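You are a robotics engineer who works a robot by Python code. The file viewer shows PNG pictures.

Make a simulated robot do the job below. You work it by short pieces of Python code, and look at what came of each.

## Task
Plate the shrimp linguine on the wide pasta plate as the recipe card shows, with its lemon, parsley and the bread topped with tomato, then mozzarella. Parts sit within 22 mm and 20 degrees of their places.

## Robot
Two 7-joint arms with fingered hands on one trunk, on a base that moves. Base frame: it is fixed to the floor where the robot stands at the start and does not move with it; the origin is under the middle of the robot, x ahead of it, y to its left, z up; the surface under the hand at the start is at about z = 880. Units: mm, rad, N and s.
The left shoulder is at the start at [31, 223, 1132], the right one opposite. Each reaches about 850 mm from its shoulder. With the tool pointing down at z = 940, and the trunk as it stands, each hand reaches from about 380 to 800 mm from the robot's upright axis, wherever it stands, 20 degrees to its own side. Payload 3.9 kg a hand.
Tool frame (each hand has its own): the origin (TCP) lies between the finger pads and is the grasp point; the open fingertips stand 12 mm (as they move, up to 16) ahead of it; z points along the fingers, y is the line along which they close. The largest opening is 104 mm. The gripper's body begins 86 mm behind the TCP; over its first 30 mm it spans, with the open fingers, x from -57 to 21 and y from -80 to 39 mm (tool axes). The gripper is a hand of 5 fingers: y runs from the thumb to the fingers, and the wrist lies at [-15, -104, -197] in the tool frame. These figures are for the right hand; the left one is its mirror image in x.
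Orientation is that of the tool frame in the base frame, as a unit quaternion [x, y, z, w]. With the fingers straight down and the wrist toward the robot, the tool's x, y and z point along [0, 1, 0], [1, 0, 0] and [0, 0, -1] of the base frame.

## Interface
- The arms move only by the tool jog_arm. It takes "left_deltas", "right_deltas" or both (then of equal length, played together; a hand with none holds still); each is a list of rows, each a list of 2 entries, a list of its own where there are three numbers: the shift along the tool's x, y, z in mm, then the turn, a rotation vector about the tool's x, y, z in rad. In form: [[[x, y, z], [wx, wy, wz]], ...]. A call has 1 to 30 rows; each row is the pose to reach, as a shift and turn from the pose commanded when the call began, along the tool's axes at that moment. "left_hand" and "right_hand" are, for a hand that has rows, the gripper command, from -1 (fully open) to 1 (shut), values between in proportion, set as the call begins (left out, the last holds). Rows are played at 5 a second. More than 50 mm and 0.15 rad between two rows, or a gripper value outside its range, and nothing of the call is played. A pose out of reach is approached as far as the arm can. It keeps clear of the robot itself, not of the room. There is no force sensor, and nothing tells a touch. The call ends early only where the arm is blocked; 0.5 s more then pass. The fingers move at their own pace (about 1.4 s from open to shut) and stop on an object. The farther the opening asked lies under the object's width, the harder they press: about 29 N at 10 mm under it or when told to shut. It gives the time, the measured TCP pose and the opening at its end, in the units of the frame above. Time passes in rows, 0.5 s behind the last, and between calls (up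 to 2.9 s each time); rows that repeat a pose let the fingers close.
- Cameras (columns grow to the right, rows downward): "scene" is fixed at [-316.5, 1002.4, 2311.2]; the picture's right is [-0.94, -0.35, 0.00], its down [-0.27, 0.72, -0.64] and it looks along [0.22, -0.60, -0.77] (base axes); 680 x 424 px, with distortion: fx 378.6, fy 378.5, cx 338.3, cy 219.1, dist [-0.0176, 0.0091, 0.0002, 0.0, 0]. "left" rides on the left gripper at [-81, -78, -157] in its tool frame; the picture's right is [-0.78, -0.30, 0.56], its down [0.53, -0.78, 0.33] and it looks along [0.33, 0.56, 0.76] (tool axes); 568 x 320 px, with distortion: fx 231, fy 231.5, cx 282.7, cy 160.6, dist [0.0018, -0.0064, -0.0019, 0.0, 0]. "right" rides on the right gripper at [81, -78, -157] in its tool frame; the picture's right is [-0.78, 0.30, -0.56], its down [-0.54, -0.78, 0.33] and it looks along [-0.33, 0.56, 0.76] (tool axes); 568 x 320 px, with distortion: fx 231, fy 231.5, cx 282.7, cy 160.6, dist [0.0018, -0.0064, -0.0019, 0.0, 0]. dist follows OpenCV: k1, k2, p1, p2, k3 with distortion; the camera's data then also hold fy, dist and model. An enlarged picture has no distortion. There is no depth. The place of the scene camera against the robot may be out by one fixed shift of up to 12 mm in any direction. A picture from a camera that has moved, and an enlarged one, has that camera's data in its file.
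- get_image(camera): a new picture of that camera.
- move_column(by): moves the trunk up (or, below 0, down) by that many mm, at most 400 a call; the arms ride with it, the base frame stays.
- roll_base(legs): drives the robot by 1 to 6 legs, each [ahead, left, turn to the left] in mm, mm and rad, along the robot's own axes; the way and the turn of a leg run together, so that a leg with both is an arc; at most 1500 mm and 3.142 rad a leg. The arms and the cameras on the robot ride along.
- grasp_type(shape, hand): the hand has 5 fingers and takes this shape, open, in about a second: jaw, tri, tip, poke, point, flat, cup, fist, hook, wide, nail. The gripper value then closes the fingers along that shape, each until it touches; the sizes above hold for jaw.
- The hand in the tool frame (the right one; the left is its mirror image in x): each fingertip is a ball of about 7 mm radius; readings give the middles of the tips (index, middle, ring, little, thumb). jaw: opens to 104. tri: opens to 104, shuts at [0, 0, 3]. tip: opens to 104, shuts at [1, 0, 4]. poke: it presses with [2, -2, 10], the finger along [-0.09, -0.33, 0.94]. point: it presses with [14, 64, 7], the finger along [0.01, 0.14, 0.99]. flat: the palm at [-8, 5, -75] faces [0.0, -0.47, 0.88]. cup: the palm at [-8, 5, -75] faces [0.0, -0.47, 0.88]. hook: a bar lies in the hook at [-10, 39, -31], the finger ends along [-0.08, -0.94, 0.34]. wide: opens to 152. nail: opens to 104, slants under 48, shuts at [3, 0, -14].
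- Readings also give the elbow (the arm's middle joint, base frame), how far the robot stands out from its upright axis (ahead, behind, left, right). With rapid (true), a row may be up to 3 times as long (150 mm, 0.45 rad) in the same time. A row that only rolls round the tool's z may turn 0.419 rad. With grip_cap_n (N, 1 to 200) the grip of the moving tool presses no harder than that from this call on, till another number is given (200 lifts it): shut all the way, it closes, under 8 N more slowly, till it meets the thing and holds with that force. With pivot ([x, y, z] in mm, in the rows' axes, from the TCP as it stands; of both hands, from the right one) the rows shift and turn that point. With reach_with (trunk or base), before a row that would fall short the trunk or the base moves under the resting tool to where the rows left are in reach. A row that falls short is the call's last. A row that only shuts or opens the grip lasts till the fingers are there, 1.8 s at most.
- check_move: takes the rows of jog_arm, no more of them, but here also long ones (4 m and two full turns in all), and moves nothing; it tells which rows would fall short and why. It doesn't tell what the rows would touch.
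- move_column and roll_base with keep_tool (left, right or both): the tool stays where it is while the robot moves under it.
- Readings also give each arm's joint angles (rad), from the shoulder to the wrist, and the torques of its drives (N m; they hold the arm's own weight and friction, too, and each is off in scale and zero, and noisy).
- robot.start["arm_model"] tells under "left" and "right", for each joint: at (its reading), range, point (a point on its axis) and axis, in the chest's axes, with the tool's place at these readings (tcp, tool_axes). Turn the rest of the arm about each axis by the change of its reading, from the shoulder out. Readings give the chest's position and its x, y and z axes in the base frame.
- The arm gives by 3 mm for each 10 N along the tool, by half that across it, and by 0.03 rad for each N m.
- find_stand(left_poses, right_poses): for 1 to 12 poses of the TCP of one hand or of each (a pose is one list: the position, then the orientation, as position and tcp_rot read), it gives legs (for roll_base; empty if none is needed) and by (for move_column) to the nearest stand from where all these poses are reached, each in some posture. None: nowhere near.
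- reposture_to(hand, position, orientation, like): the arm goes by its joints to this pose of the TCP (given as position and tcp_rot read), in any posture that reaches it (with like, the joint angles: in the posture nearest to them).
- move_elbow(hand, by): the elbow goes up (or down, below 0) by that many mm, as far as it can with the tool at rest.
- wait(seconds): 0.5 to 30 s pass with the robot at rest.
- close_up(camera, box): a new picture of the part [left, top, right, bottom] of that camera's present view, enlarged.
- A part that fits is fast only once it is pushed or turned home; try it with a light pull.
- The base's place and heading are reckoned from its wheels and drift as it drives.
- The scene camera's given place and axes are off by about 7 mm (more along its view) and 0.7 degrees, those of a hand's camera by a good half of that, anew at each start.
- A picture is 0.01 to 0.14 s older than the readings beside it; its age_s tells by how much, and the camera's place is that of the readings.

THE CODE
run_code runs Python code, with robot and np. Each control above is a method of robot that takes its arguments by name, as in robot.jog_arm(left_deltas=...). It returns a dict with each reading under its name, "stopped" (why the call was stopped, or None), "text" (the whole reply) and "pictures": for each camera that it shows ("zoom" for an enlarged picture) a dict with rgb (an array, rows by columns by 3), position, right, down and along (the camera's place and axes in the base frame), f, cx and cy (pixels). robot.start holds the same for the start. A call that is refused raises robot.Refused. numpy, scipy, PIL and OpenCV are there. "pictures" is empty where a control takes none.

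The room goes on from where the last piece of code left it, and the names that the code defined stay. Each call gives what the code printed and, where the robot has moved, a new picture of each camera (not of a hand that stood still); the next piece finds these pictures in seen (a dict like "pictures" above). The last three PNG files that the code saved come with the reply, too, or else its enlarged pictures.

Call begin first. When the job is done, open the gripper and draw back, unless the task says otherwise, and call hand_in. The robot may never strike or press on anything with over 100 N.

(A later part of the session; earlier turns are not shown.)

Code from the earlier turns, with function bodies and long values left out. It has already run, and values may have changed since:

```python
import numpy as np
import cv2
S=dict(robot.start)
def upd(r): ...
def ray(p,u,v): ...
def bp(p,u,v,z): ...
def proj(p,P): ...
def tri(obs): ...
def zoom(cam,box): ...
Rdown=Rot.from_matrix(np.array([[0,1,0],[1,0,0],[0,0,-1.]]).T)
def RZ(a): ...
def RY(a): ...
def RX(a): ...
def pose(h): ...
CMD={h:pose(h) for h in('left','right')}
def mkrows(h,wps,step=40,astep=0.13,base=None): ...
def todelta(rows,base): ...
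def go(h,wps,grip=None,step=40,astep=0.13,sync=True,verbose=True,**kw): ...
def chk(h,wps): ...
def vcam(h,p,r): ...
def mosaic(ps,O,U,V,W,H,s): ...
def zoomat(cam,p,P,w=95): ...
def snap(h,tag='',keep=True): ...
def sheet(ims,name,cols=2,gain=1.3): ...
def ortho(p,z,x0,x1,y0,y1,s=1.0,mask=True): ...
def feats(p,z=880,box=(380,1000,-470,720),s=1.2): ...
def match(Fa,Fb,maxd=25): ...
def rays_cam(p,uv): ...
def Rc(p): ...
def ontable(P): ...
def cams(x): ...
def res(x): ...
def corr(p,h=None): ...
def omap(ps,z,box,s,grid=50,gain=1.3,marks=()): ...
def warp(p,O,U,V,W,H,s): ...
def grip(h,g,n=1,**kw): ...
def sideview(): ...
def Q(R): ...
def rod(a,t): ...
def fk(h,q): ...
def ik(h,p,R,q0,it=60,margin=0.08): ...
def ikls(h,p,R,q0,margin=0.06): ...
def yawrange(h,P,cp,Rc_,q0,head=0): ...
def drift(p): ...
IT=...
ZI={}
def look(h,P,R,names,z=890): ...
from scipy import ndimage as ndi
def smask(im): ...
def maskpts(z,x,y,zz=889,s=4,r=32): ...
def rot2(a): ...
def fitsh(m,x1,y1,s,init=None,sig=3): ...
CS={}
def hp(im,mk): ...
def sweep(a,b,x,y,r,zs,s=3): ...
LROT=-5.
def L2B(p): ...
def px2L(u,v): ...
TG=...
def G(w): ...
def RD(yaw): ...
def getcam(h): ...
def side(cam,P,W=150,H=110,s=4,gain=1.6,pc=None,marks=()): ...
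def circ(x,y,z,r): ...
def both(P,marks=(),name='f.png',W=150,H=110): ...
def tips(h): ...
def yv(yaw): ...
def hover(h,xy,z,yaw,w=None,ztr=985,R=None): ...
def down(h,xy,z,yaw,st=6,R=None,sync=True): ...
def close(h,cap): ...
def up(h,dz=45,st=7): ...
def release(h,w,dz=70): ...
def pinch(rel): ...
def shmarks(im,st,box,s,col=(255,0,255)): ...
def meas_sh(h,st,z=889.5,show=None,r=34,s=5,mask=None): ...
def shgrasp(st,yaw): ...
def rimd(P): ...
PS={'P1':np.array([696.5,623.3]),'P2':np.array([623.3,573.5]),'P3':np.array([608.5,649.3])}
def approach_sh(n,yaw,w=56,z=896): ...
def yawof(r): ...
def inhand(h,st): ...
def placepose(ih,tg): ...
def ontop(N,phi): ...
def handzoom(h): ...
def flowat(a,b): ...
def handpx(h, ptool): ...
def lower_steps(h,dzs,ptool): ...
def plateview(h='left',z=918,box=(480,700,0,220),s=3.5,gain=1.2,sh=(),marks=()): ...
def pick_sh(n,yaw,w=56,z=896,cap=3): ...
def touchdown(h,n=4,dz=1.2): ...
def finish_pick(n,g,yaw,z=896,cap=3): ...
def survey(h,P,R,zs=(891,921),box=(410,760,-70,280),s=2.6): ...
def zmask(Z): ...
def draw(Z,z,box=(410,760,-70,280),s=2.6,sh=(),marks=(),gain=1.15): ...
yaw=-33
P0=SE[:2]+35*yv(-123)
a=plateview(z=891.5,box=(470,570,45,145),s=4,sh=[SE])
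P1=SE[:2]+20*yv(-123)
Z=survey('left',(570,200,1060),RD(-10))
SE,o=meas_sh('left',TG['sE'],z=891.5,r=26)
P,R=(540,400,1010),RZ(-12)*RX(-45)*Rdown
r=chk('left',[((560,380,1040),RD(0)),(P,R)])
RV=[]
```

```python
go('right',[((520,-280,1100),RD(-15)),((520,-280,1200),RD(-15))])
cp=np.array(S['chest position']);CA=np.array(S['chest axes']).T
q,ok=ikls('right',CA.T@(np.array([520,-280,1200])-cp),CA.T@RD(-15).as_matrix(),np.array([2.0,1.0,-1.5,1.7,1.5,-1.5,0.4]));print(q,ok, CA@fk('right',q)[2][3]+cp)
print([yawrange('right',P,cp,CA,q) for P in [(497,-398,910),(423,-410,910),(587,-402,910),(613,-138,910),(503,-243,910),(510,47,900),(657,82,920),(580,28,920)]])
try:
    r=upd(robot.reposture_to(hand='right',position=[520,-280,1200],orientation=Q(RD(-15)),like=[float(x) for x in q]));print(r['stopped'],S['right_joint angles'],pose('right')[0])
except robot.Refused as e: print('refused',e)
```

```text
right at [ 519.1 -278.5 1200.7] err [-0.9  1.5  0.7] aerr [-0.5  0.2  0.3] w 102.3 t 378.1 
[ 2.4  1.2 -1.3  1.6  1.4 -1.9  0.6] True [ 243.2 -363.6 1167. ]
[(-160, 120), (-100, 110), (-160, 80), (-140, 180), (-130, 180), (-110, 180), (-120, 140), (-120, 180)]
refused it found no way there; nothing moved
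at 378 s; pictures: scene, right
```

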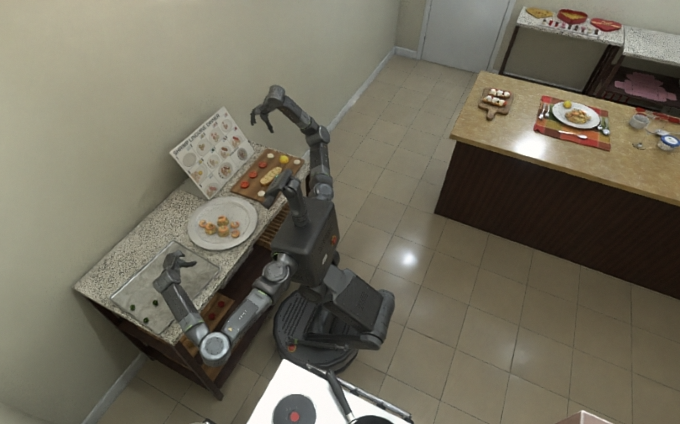

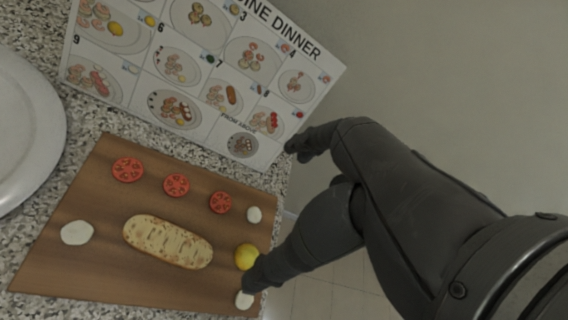

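```python
q=np.array(S['right_joint angles'])
print([yawrange('right',P,cp,CA,q) for P in [(497,-398,910),(423,-410,910),(587,-402,910),(613,-138,910),(503,-243,910),(510,47,900),(657,82,920),(580,28,920)]])
RV=[]
RV.append(look('right',(530,-450,1030),RD(-25),['L','M2','M3','T3'],900))
RV.append(look('right',(450,-400,1030),RD(-40),['L','M2','M3','T3'],900))
RV.append(look('right',(560,-280,1030),RD(-15),['M1','T1','T2'],900))
RV.append(look('right',(500,-190,1030),RD(-25),['M1','T1','T2'],900))
print([v['position'] for v in RV])
sheet([v['rgb'] for v in RV],'f.png',2)
ims=[]
for n in('L','M1','M2','M3','T1','T2','T3'):
    for z in ZI[n][:2]:
        x,y=IT[n];im=omap([z],902,(x-45,x+45,y-45,y+45),3.5,grid=10,gain=1.4);cv2.putText(im,n,(140,305),0,0.8,(255,0,0),2);ims.append(im)
sheet(ims,'it.png',6,1)
```

```text
[(-160, -10), (-100, -20), (-160, -10), (-180, 20), (-180, 10), (-180, 50), (-120, 40), (-180, 50)]
right at [ 531.4 -449.2 1028.9] err [ 1.4  0.8 -1.1] aerr [ 0.1  0.1 -0.1] w 102.3 t 379.9 
right at [ 450.3 -400.4 1031.2] err [ 0.3 -0.4  1.2] aerr [-0.2 -0.4 -0.1] w 102.3 t 381.6 
right at [ 559.3 -280.5 1029.2] err [-0.7 -0.5 -0.8] aerr [0.2 0.3 0. ] w 102.3 t 383.9 
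right at [ 500.5 -189.4 1030.6] err [0.5 0.6 0.6] aerr [-0.1 -0.2 -0.2] w 102.3 t 385.5 
[array([ 495.5, -343.7, 1187.2]), array([ 441.4, -288.3, 1188.5]), array([ 507.3, -182.3, 1189.3]), array([ 464.1,  -83.4, 1188. ])]
at 386 s; pictures: scene, right, f.png, it.png
```

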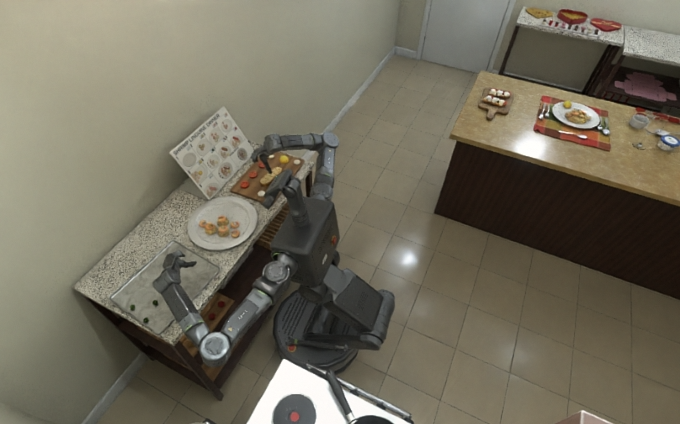

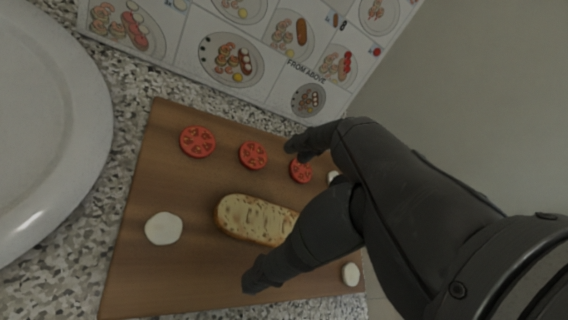

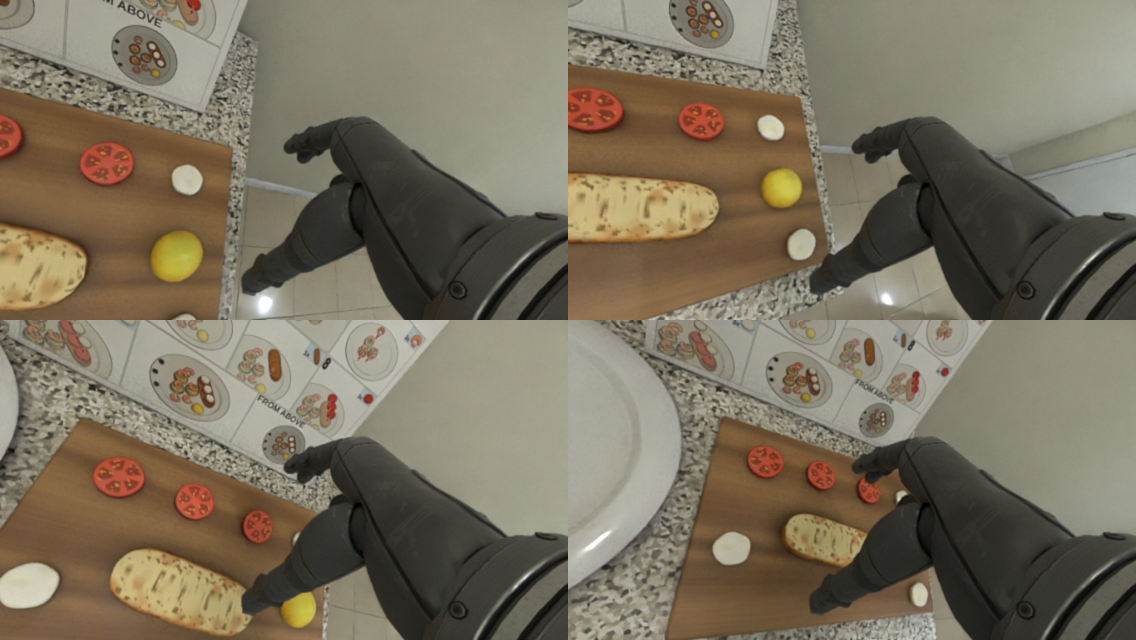

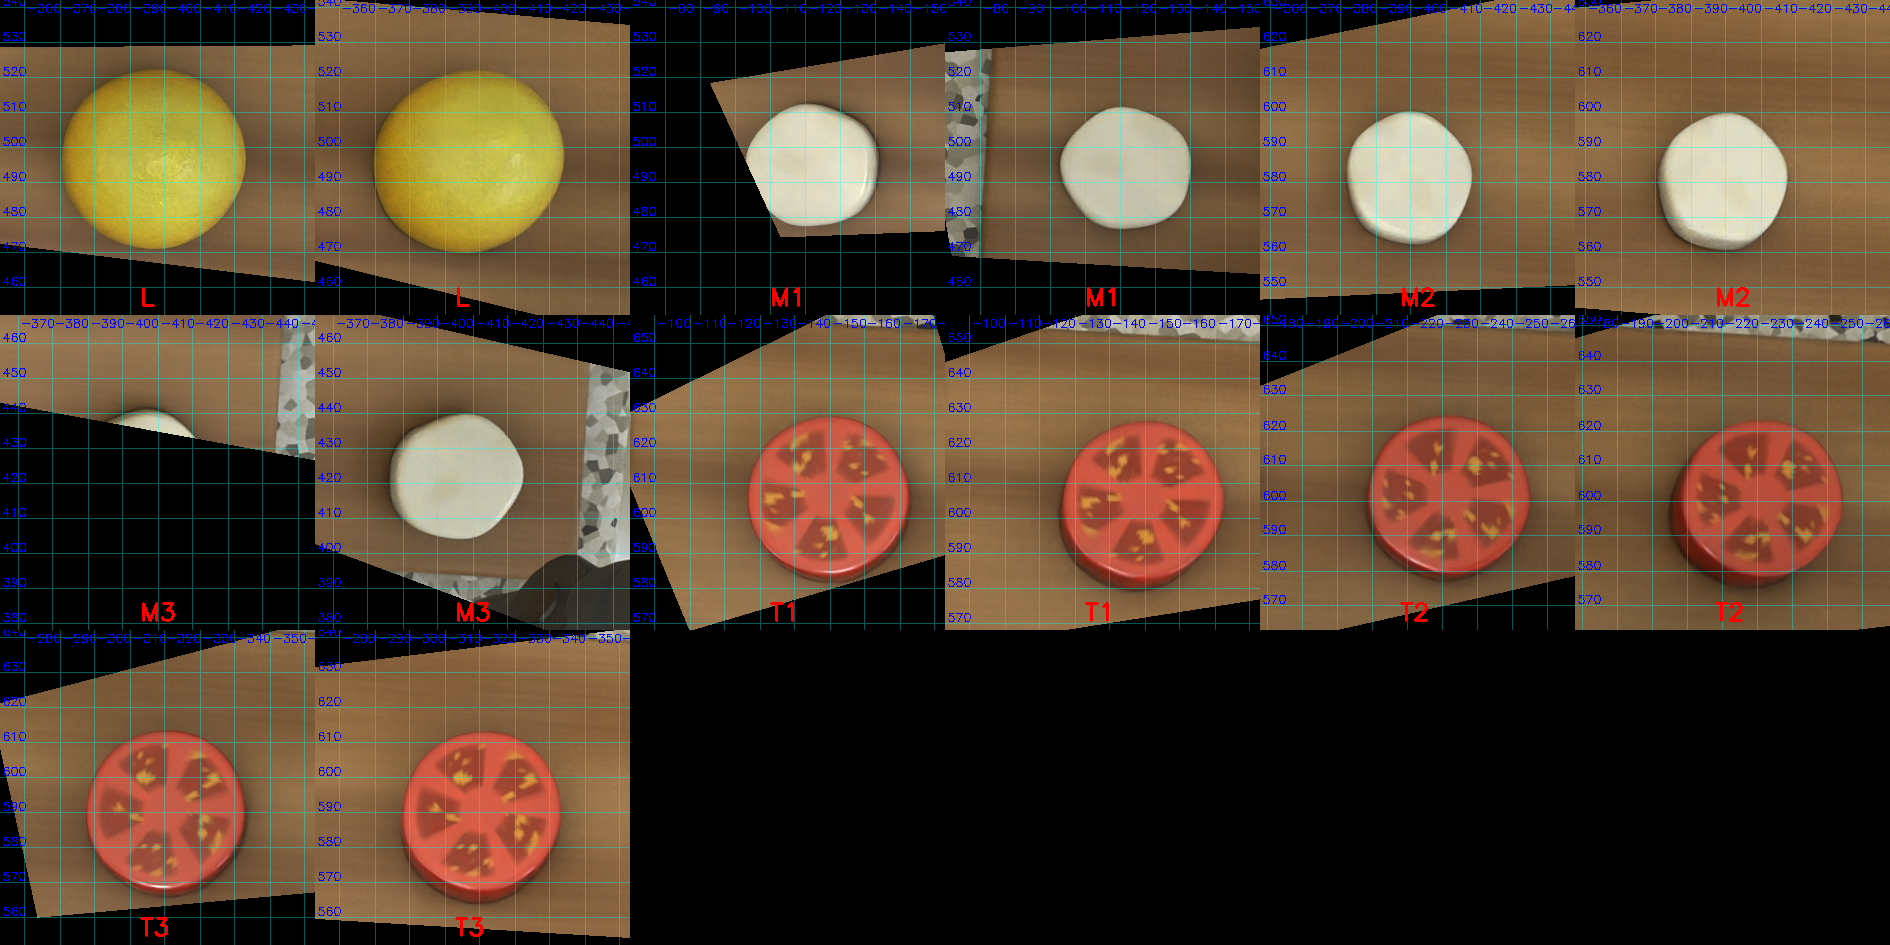

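```python
zs=np.arange(884,925,1.0)
print('T1',sweep(ZI['T1'][0],ZI['T1'][1],606,-141,18,zs),'T2',sweep(ZI['T2'][0],ZI['T2'][1],601,-222,18,zs),'T3',sweep(ZI['T3'][0],ZI['T3'][1],590,-320,18,zs))
print('bread',sweep(RV[1],RV[2],500,-240,22,zs,s=2))
go('right',[((520,-280,1090),RD(-25))])
pl=getcam('left');print(pl['position'])
ims=[side('left',P,140,80,6,gain=1.5,pc=pl) for P in[(496,-390,905),(503,-240,905),(606,-141,898),(494,-115,898)]]
sheet(ims,'f.png',2,1)
for P in[(496,-390,905),(503,-240,905),(606,-141,898),(494,-115,898)]:
    d=np.array(P)-pl['position'];print(np.degrees(np.arcsin(-d[2]/np.linalg.norm(d))))
```

```text
T1 (np.float64(901.0), np.float64(0.91)) T2 (np.float64(900.0), np.float64(0.88)) T3 (np.float64(903.0), np.float64(0.97))
bread (np.float64(918.0), np.float64(0.95))
right at [ 520.2 -280.  1088.6] err [ 0.2  0.  -1.4] aerr [0.3 0.  0.1] w 102.3 t 387.2 
[ 477.3  468.  1174.4]
17.424514672983026
20.815907470905945
23.939400975522986
25.351987856660223
at 387 s; pictures: scene, right, f.png
```

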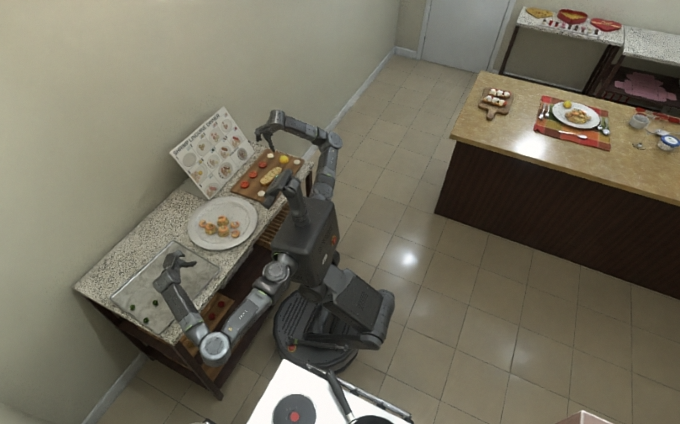

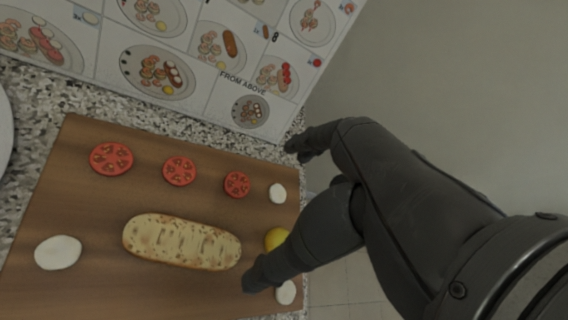

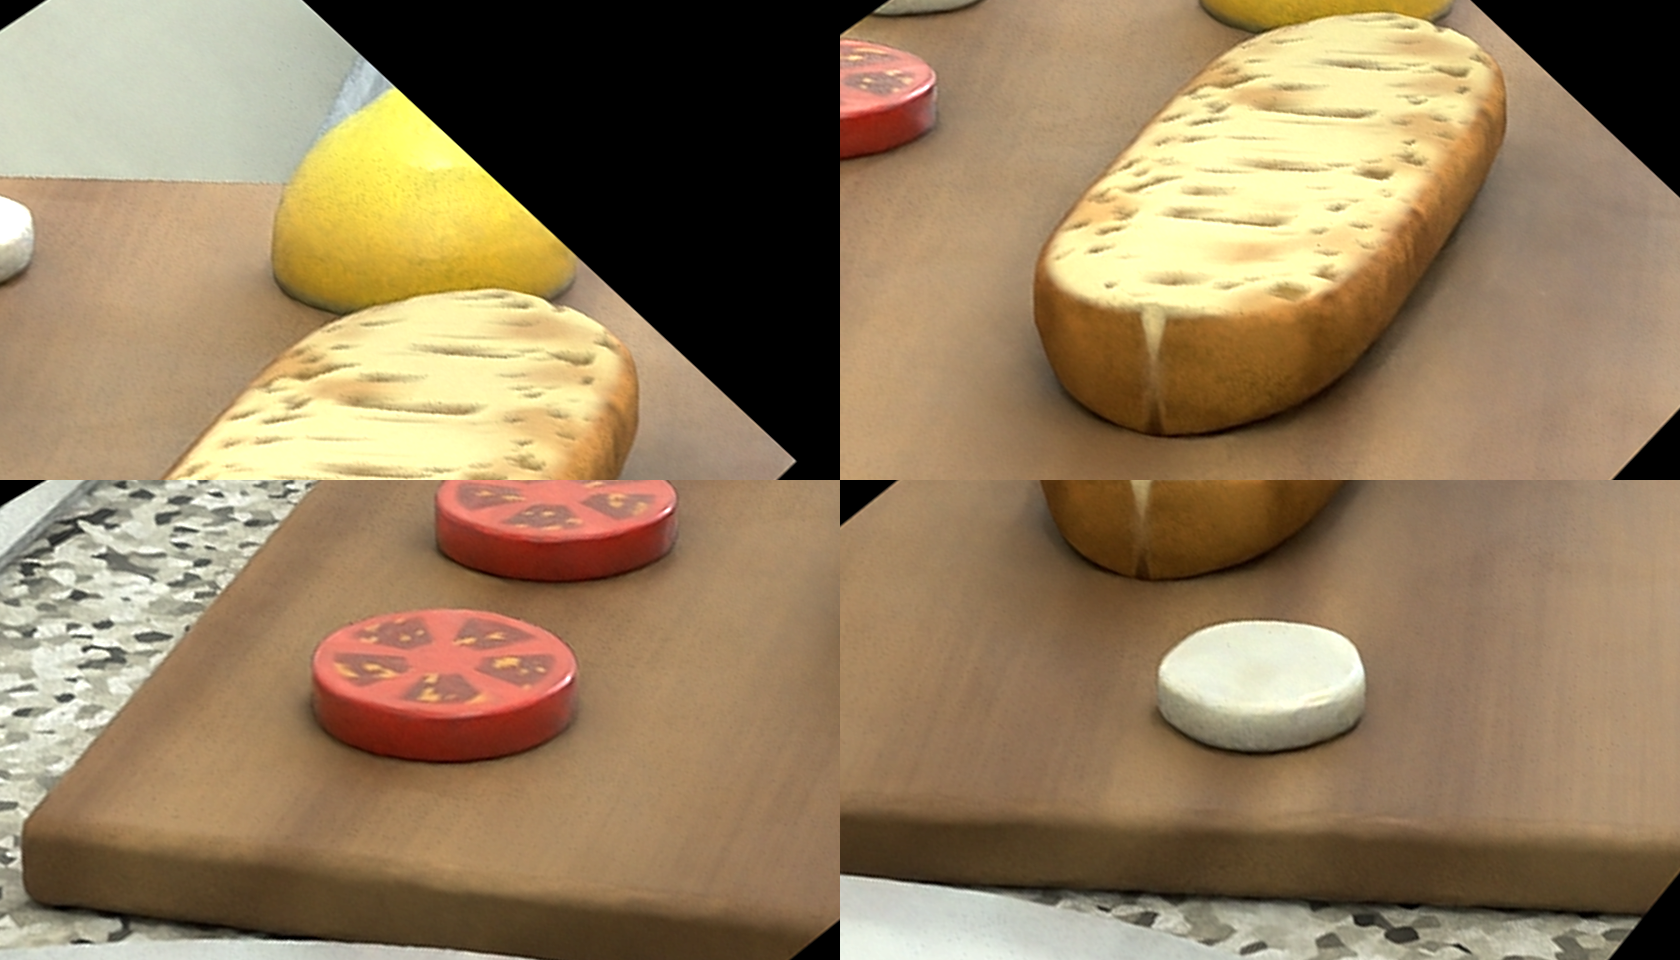

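```python
def hsvmask(im,lo,hi):
    h=cv2.cvtColor(im,cv2.COLOR_RGB2HSV);m=cv2.inRange(h,np.array(lo),np.array(hi))>0
    m=ndi.binary_opening(m,iterations=2);m=ndi.binary_fill_holes(ndi.binary_closing(m,iterations=3))
    l,n=ndi.label(m)
    if n==0: return m
    c=l[m.shape[0]//2,m.shape[1]//2]
    return l==(c if c>0 else 1+np.argmax(ndi.sum(m,l,range(1,n+1))))
L=np.array([496.3,-397.3]);yaw=-45
hover('right',L,945,yaw,68)
a=side('right',(*L,905),110,90,5,gain=1.5,marks=[circ(*L,895,25.5)])
go('right',[((*L,918),RD(yaw),8),((*L,909),RD(yaw),3),((*L,909),RD(yaw))])
print(tips('right'))
sheet([a,side('right',(*L,905),110,90,5,gain=1.5,marks=[circ(*L,895,25.5)]),side('left',(*L,905),110,90,5,gain=1.5)],'f.png',3,1)
```

```text
right at [ 495.2 -399.3  910. ] err [-1.1 -2.   1. ] aerr [ 0.3 -0.   0. ] w 66.9 t 391.5 
[[ 530.4 -421.8  906.1]
 [ 517.4 -434.5  905.9]
 [ 473.4 -412.   965.4]
 [ 463.3 -419.6  972. ]
 [ 465.1 -369.5  907.1]]
at 391 s; pictures: scene, right, f.png
```

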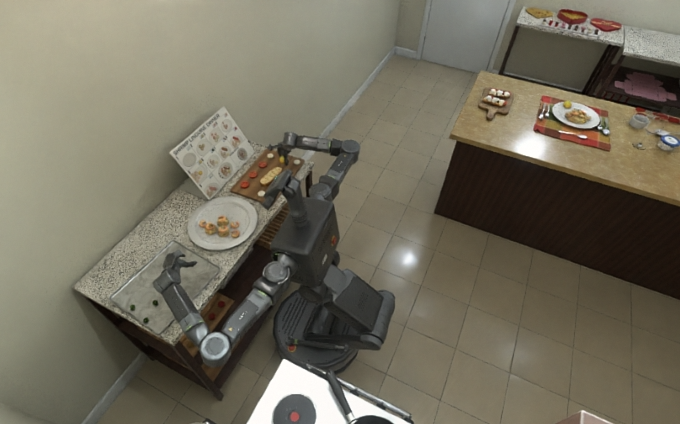

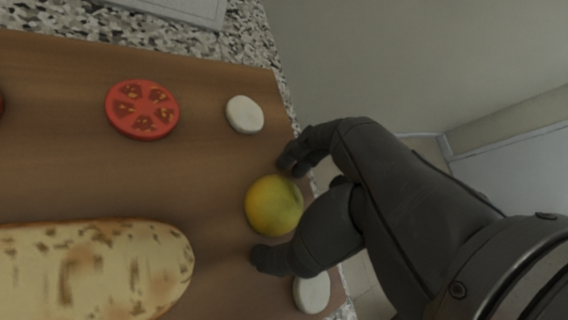

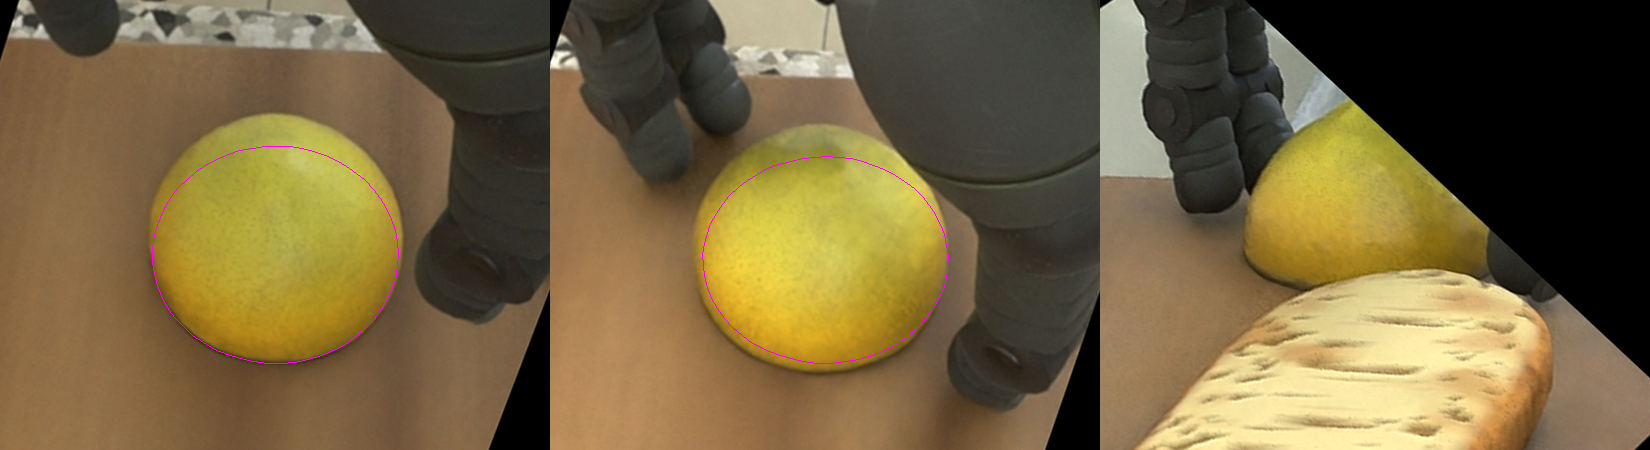

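```python
p,r=CMD['right'];go('right',[(p+[0.7,1.2,0],r)],sync=False)
touchdown('right',5,1.0)
sheet([side('right',(*L,905),110,90,5,gain=1.5,marks=[circ(*L,895,25.5)]),side('left',(*L,905),110,90,5,gain=1.5)],'f.png',2,1)
```

```text
right at [ 495.7 -397.4  909.8] err [-1.3 -1.3  0.8] aerr [ 0.1 -0.1  0. ] w 66.9 t 392.1 
cmd 908.0 z 909.3 66.9 [4.96, 0.35, 6.58, -0.89, -0.76, -0.48, -0.03]
cmd 907.0 z 909.0 66.9 [4.26, 0.44, 5.82, -0.9, -0.53, -0.43, -0.1]
cmd 906.0 z 909.0 66.9 [3.91, 0.31, 5.32, -0.26, -0.37, -0.4, -0.01]
cmd 905.0 z 909.1 67.2 [2.92, 0.54, 4.19, -0.3, -0.14, -0.19, -0.03]
cmd 904.0 z 909.0 67.1 [2.73, -0.11, 3.8, -0.68, 0.12, 0.01, -0.1]
at 395 s; pictures: scene, f.png
```

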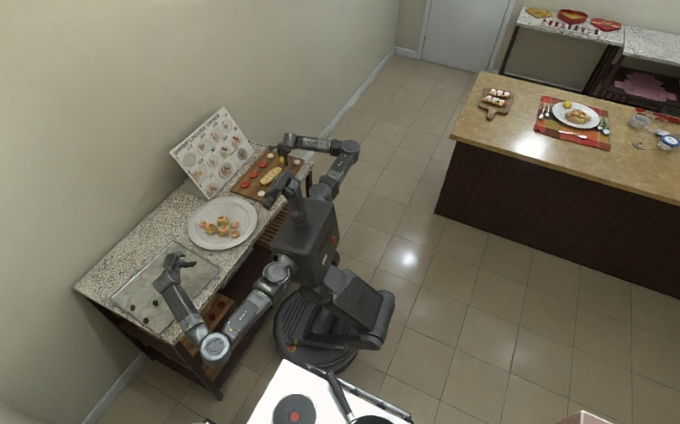

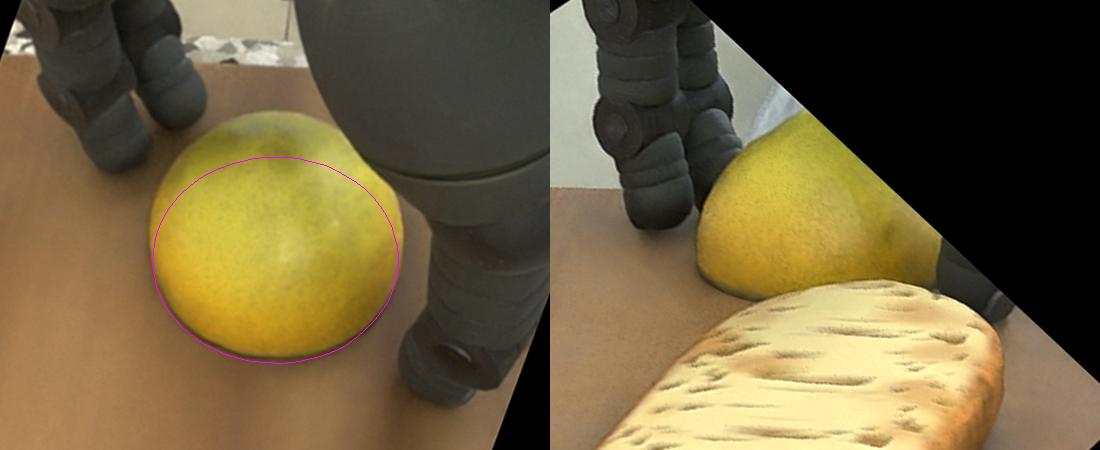

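```python
p,r=CMD['right'];go('right',[(p+[0,0,5],r,3),(p+[0,0,5],r)],sync=False)
close('right',5);up('right',30,4)
p,r=pose('right');print(S['right_fingertips'])
sheet([side('right',p-[0,0,4],110,90,5,gain=1.5,marks=[circ(p[0],p[1],p[2]-12.5,25.5)]),side('left',p-[0,0,4],110,90,5,gain=1.5)],'f.png',2,1)
```

```text
right at [ 495.  -398.2  909.2] err [-2.  -2.1  0.2] aerr [ 0.3 -0.1  0. ] w 68.0 t 396.1 
closed 42.6 [[8.8, 27.9, 4.1], [-9.1, 26.9, 3.9], [-0.1, -31.3, 4.0]]
right at [ 495.6 -397.4  939.1] err [-1.4 -1.3  0.1] aerr [ 0.3 -0.1  0. ] w 42.6 t 400.1 
[[8.9, 26.9, 4.1], [-9.1, 26.9, 3.9], [-25.2, -6.4, -64.2], [-37.1, -5.7, -69.2], [-0.1, -31.3, 4.0]]
at 400 s; pictures: scene, right, f.png
```

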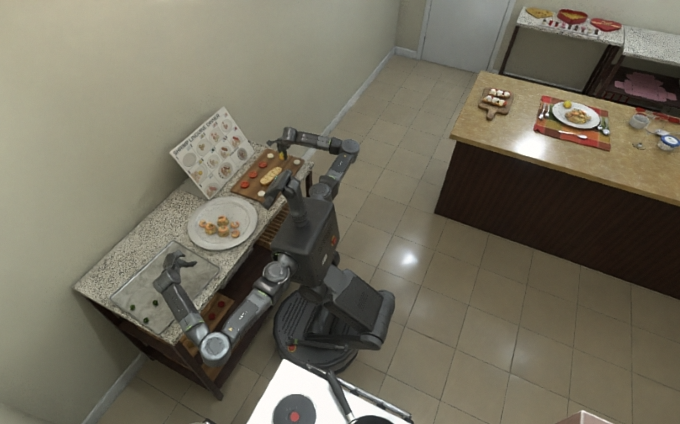

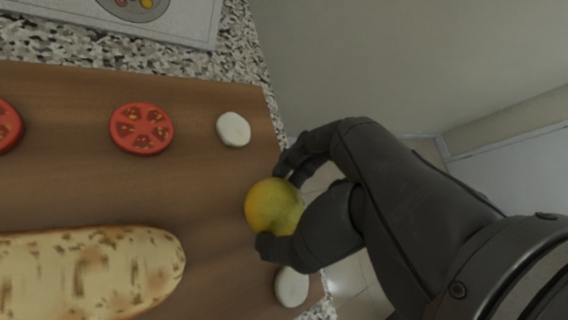

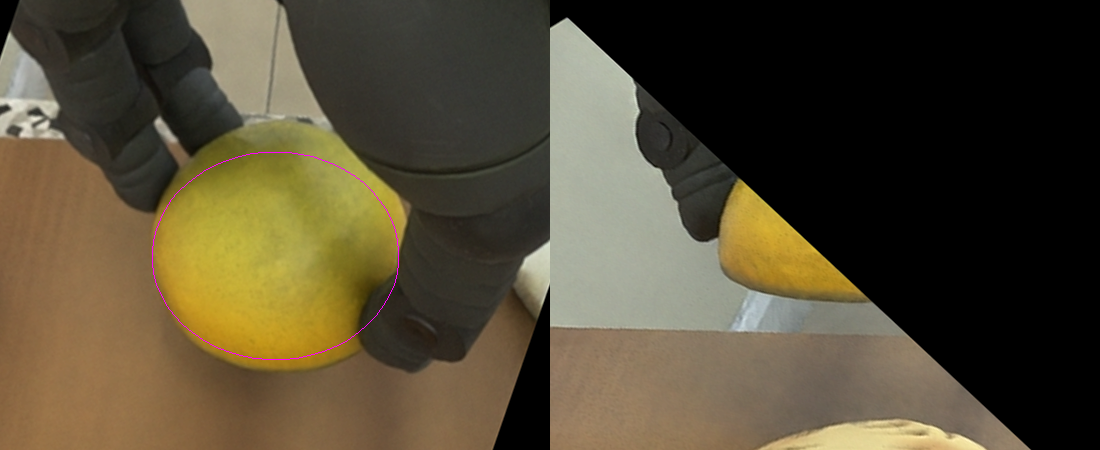

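```python
PC=np.array([584,104.3])
def touch(h,maxn=6,dz=1.0,thr=1.3):
    # lower in small steps; stop as the measured height lags the command
    e0=pose(h)[0][2]-CMD[h][0][2];e0=min(e0,0.8)
    for i in range(maxn):
        p,r=CMD[h];go(h,[(p-[0,0,dz],r),(p-[0,0,dz],r)],sync=False,verbose=False)
        e=pose(h)[0][2]-CMD[h][0][2]
        print('cmd',round(CMD[h][0][2],1),'z',pose(h)[0][2],S[h+'_grip_width'],S[h+'_joint torques'])
        if e-max(e0,0)>thr: return True
    return False
LT=np.array([511,47.]);yaw=-53;T=LT+2*yv(yaw)
r=chk('right',[((496,-397,975),RD(-45)),((*T,975),RD(yaw)),((*T,898),RD(yaw))])
if 'every row is in reach' in r['text']:
    go('right',[((496,-397,975),RD(-45),12),((*T,975),RD(yaw),25),((*T,935),RD(yaw),12)]);upd(robot.wait(seconds=0.5))
    go('right',[((*T,912),RD(yaw),6),((*T,903),RD(yaw),3),((*T,903),RD(yaw))])
    a=side('right',(*LT,897),110,90,5,gain=1.5,marks=[circ(*LT,890,25.5)])
    touch('right',5)
    sheet([a,side('right',(*LT,897),110,90,5,gain=1.5,marks=[circ(*LT,887,25.5)]),side('left',(*LT,900),110,90,5,gain=1.3)],'f.png',3,1)
```

```text
every row is in reach
right fingertips at the last pose, as now bent (base frame): [[536.0, 29.0, 894.0], [521.0, 18.0, 894.0], [489.0, 35.0, 962.0], [479.0, 28.0, 967.0], [493.0, 71.0, 895.0]]
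right at [512.7  45.8 935.7] err [0.5 0.4 0.7] aerr [ 0.   0.3 -0. ] w 42.7 t 406.1 
right at [513.1  44.1 902.8] err [ 0.9 -1.3 -0.2] aerr [ 0.2 -0.2  0.1] w 42.7 t 408.3 
cmd 902.0 z 900.6 42.7 [13.38, 0.01, 4.57, -2.7, -0.59, 0.46, -0.08]
cmd 901.0 z 900.6 42.7 [13.84, -0.12, 4.72, -2.51, -0.54, 0.54, -0.04]
cmd 900.0 z 900.1 42.7 [13.16, -0.43, 4.54, -2.49, -0.36, 0.3, -0.12]
cmd 899.0 z 899.5 42.6 [12.15, -0.64, 3.72, -2.41, -0.39, 0.22, -0.12]
cmd 898.0 z 899.2 42.8 [11.68, -0.23, 3.03, -2.19, -0.33, 0.2, -0.13]
at 411 s; pictures: scene, right, f.png
```

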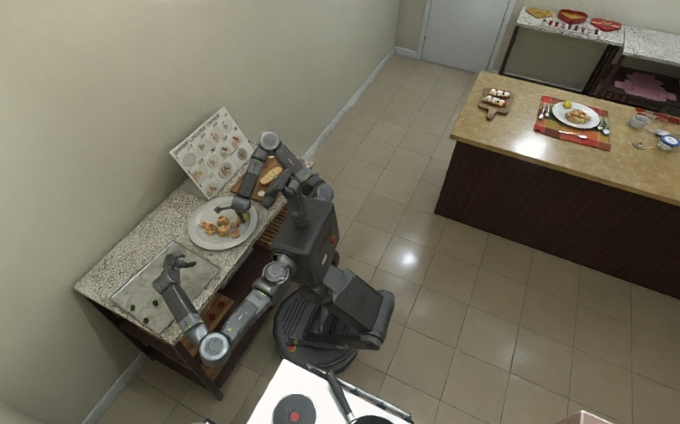

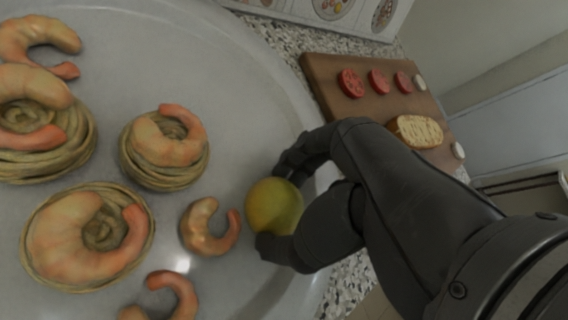

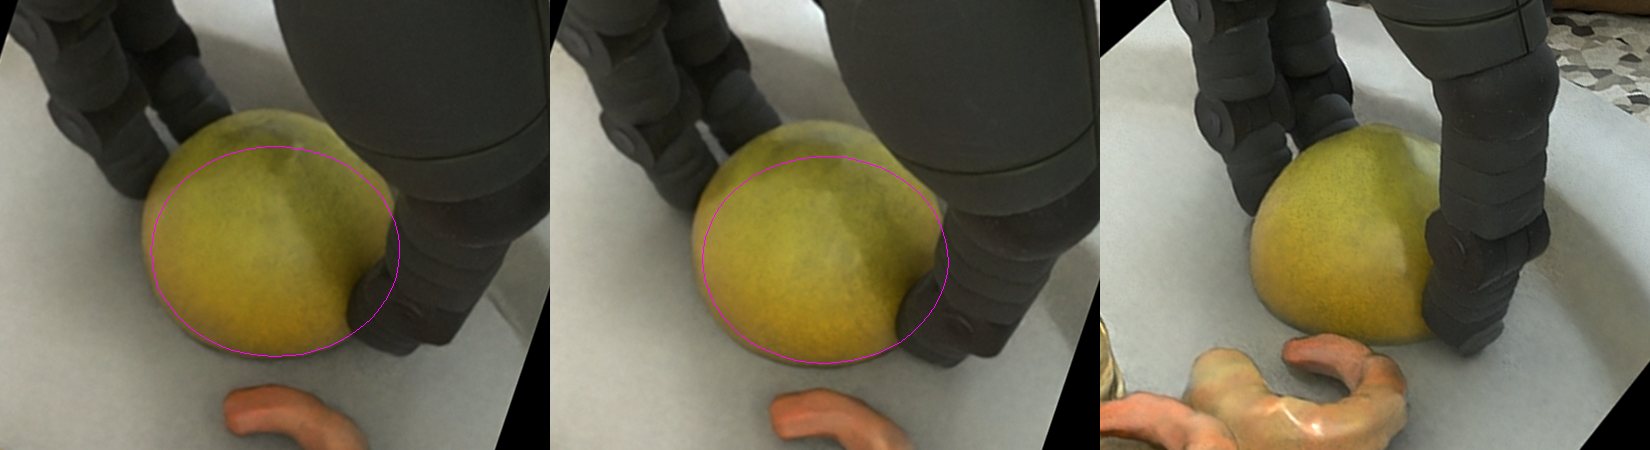

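```python
p,r=CMD['right'];go('right',[(p+[0,0,1.2],r)],sync=False)
release('right',62,85)
aL=side('right',(*LT,897),110,90,4,gain=1.5,marks=[circ(*LT,888,25.5)])
P,R=(540,-170,1020),RZ(0)*RX(40)*Rdown
print(proj(vcam('right',P,R),[(560,250,900),(620,600,890)]))
r=chk('right',[((540,-100,1040),RD(-10)),(P,R)])
if 'every row is in reach' in r['text']: go('right',[((540,-100,1040),RD(-10)),(P,R)])
def meas_round(h,P,z,lo,hi,r=26,s=6,w=150):
    p=getcam(h);zc=corr(zoomat(h,p,(P[0],P[1],z),w),h)
    x,y=P[:2];im,mk=ortho(zc,z,x-r,x+r,y-r,y+r,s);im[~mk]=0
    m=hsvmask(im,lo,hi);vv,uu=np.nonzero(m)
    c=np.array([x+r-vv.mean()/s,y+r-uu.mean()/s]);rad=np.sqrt(m.sum()/np.pi)/s
    o=omap([zc],z,(x-r,x+r,y-r,y+r),s,grid=10,gain=1.4,marks=[(*c,rad)])
    print('round',c,round(rad,1));return c,o
GRN=((30,70,5),(85,255,200))
go('left',[((560,420,1030),RD(0))],verbose=False)
hover('left',PS['P2'],922,0,38)
c,o=meas_round('left',PS['P2'],890,*GRN)
down('left',c,896.5,0,5)
sheet([aL,o,side('left',(*c,892),90,68,5,gain=1.3),side('right',(*c,892),90,68,5,gain=1.8)],'f.png',4,1)
```

```text
right at [513.   44.3 899.5] err [ 0.8 -1.1  0.3] aerr [ 0.2 -0.2  0.1] w 42.8 t 411.8 
open 57.5 [[7.9, 38.3, 3.5], [-8.7, 37.9, 3.7], [-0.1, -32.3, 3.1]]
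right at [511.5  43.6 983.9] err [-0.7 -1.8 -0.3] aerr [ 0.1 -0.3  0.1] w 63.6 t 415.6 
[[ 55.4 164.8]
 [-31.4 114.6]]
every row is in reach
right fingertips at the last pose, as now bent (base frame): [[578.0, -159.0, 1022.0], [578.0, -173.0, 1011.0], [533.0, -223.0, 1046.0], [532.0, -236.0, 1044.0], [501.0, -167.0, 1018.0]]
right at [ 539.3 -167.2 1019.6] err [-0.7  2.8 -0.4] aerr [ 0.  -0.1 -0.2] w 63.6 t 419.0 
round [623.2 572.2] 10.8
left at [623.6 572.2 895.7] err [ 0.4  0.  -0.8] aerr [-0.1 -0.1  0. ] w 35.5 t 425.7
at 426 s; pictures: scene, right, left, f.png
```

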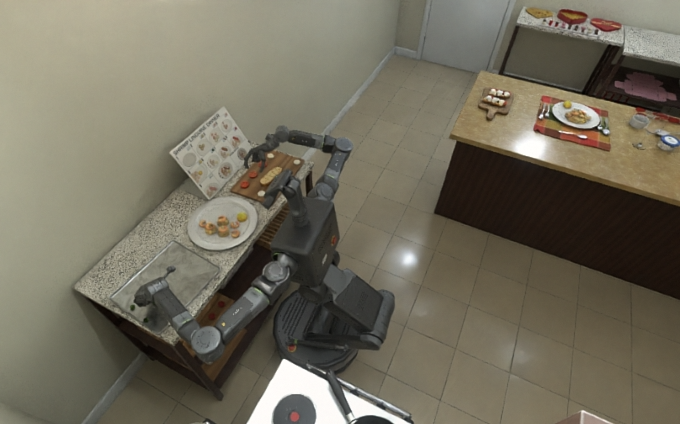

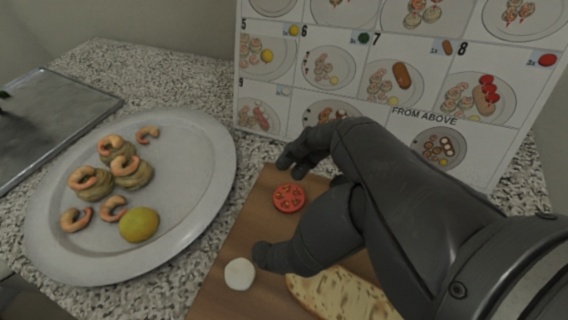

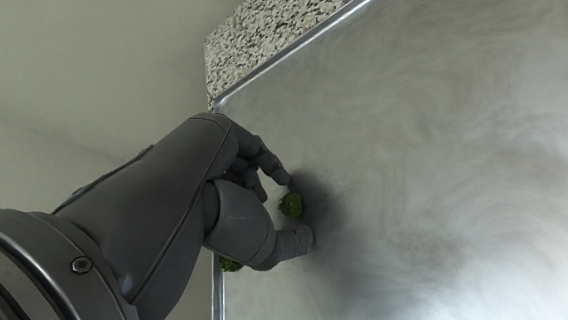

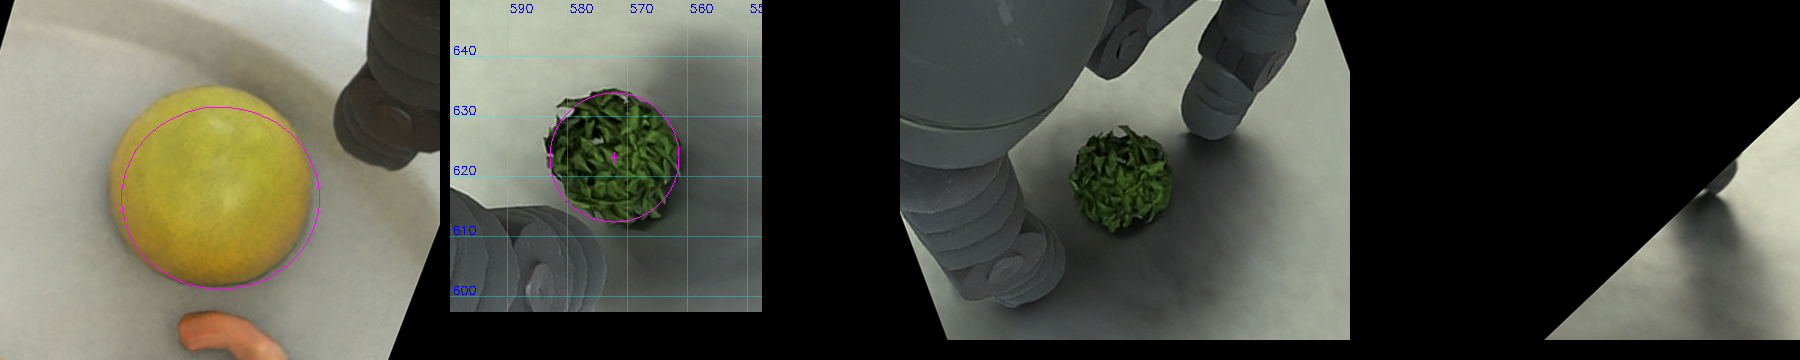

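```python
P,R=(530,-150,1010),RZ(10)*RX(50)*Rdown
r=chk('right',[(P,R)])
if 'every row is in reach' in r['text']: go('right',[(P,R)])
close('left',2);up('left',35,5)
p,r=pose('left');print(S['left_fingertips'])
c2,o=meas_round('left',p[:2],p[2]-6.3,*GRN)
sheet([o,side('left',p-[0,0,4],90,68,5,gain=1.3),side('right',p-[0,0,4],90,68,5,gain=1.8)],'f.png',3,1)
```

```text
every row is in reach
right fingertips at the last pose, as now bent (base frame): [[566.0, -134.0, 1015.0], [568.0, -146.0, 1001.0], [534.0, -208.0, 1027.0], [535.0, -220.0, 1022.0], [492.0, -154.0, 1009.0]]
right at [ 531.2 -149.7 1010.1] err [1.2 0.3 0.1] aerr [-0.2  0.2  0.2] w 63.6 t 426.6 
closed 18.6 [[-0.4, 15.4, 4.2], [8.9, -3.3, -50.0], [-0.2, -18.2, 2.7]]
left at [622.2 571.9 930.8] err [-1.  -0.3 -0.7] aerr [-0.2  0.   0. ] w 18.6 t 429.7 
[[-0.4, 15.4, 4.2], [8.9, -3.3, -50.0], [25.7, -7.8, -57.9], [35.7, -8.6, -64.5], [-0.2, -18.2, 2.7]]
round [622.1 573.8] 10.4
at 430 s; pictures: scene, right, left, f.png
```

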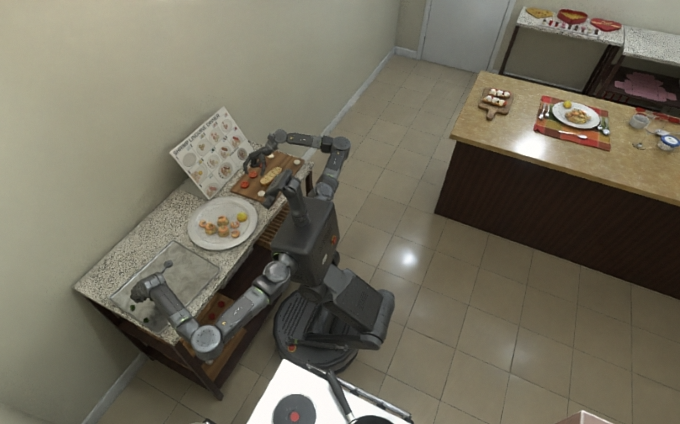

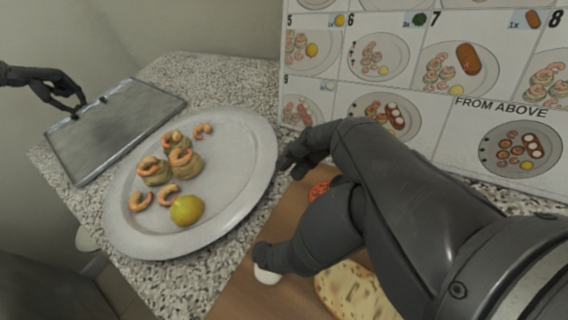

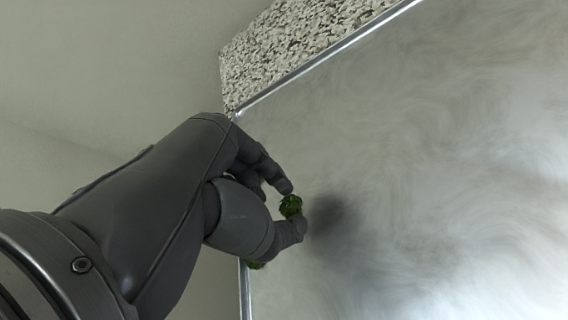

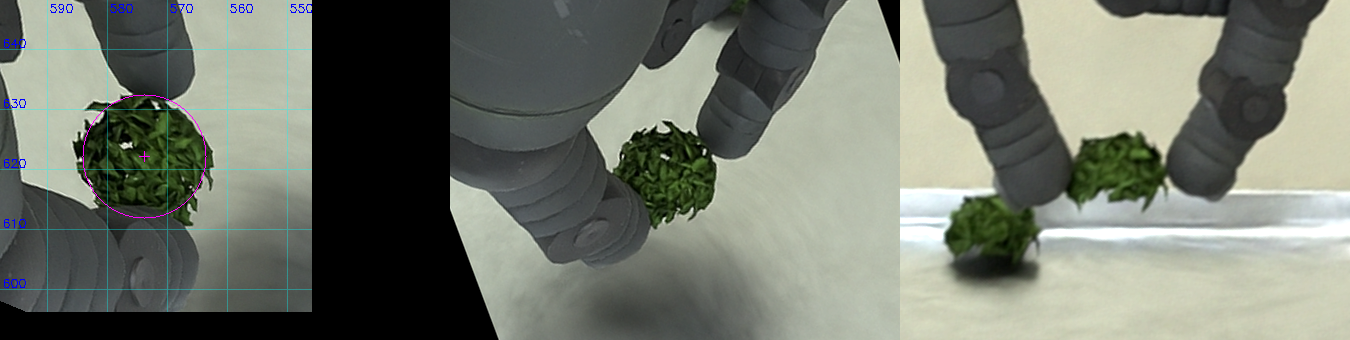

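```python
for k,(u,v) in dict(p1=(121,436),p2=(127,596),p3=(200,739),bread=(603.5,402),t1=(528,311),t2=(603,402),t3=(679,492),lem=(642,672),nA=(334,447),nB=(484,502),nC=(364,602)).items(): TG[k]=L2B(px2L(u,v))
for k,v in CS.items(): TG['s'+k]=np.r_[L2B(v),v[2]+LROT]
yaw=-15;T=TG['p1']+0.8*yv(yaw);print(T)
hover('left',T,935,yaw,ztr=965)
down('left',T,914,yaw,5)
a=side('right',(*T,903),80,60,6,gain=1.5)
touch('left',4,1.0)
sheet([a,side('right',(*T,903),80,60,6,gain=1.5),side('left',(*T,903),80,60,6,gain=1.2)],'f.png',3,1)
```

```text
[623.2 246.2]
left at [622.2 245.8 915.4] err [-1.  -0.4  1.4] aerr [ 0.3  0.2 -0.1] w 18.5 t 435.4 
cmd 913.0 z 913.7 18.5 [14.72, -0.76, 6.91, -0.68, -0.46, 0.36, 0.0]
cmd 912.0 z 913.1 18.5 [14.93, -0.59, 6.84, -0.17, -0.59, 0.42, 0.09]
cmd 911.0 z 911.3 18.5 [14.67, -0.36, 6.67, -1.07, -0.63, 0.39, -0.01]
cmd 910.0 z 909.7 18.5 [15.05, 0.16, 6.37, -0.38, -0.52, 0.31, 0.06]
at 438 s; pictures: scene, left, f.png
```

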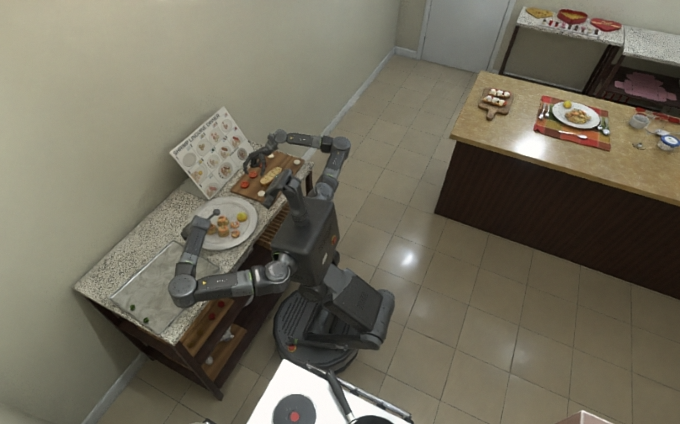

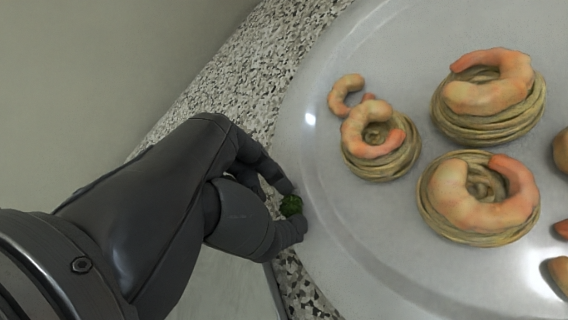

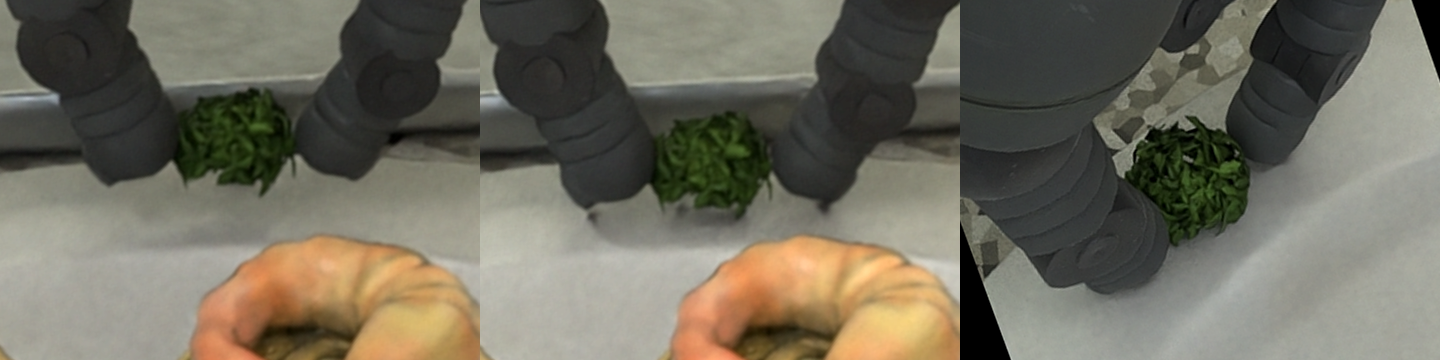

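```python
p,r=CMD['left'];go('left',[(p-[0,0,0.4],r)],sync=False,verbose=False)
release('left',34,35)
c1,o1=meas_round('left',TG['p1'],904,*GRN);print(TG['p1'])
def pick_p(n,yaw,w=35):
    hover('left',PS[n],922,yaw,w,ztr=965)
    c,o=meas_round('left',PS[n],890,*GRN)
    print('rim clearance',[round(rimd(t[:2]+c-pose('left')[0][:2])-12,1) for t in tips('left')[[0,4]]])
    down('left',c,896.7,yaw,5)
    a=side('left',(*c,892),70,52,6,gain=1.3)
    if pose('left')[0][2]>899.5: print('HIGH');return [o,a]
    close('left',2);up('left',35,5);p,r=pose('left')
    return [o,a,side('right',p-[0,0,4],70,52,6,gain=1.8)]
ims=pick_p('P1',-8)
sheet([o1]+ims,'f.png',4,1)
```

```text
open 34.0 [[-0.4, 25.0, 3.8], [8.8, -2.8, -47.1], [0.4, -25.2, 2.7]]
left at [622.6 246.7 945. ] err [-0.6  0.5  0.4] aerr [ 0.3  0.2 -0.1] w 32.7 t 441.0 
round [620.3 248.3] 10.5
[622.4 246.4]
round [696.2 623.4] 10.5
rim clearance [17.1, 20.1]
left at [694.2 622.1 895.4] err [-2.  -1.3 -1.3] aerr [0.  0.2 0.1] w 33.5 t 446.9 
closed 15.6 [[0.0, 15.1, 5.5], [8.2, -3.5, -50.8], [0.3, -16.5, 3.3]]
left at [693.2 621.7 931.3] err [-3.  -1.7 -0.4] aerr [ 0.   0.3 -0. ] w 15.6 t 450.2
at 450 s; pictures: scene, left, f.png
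```

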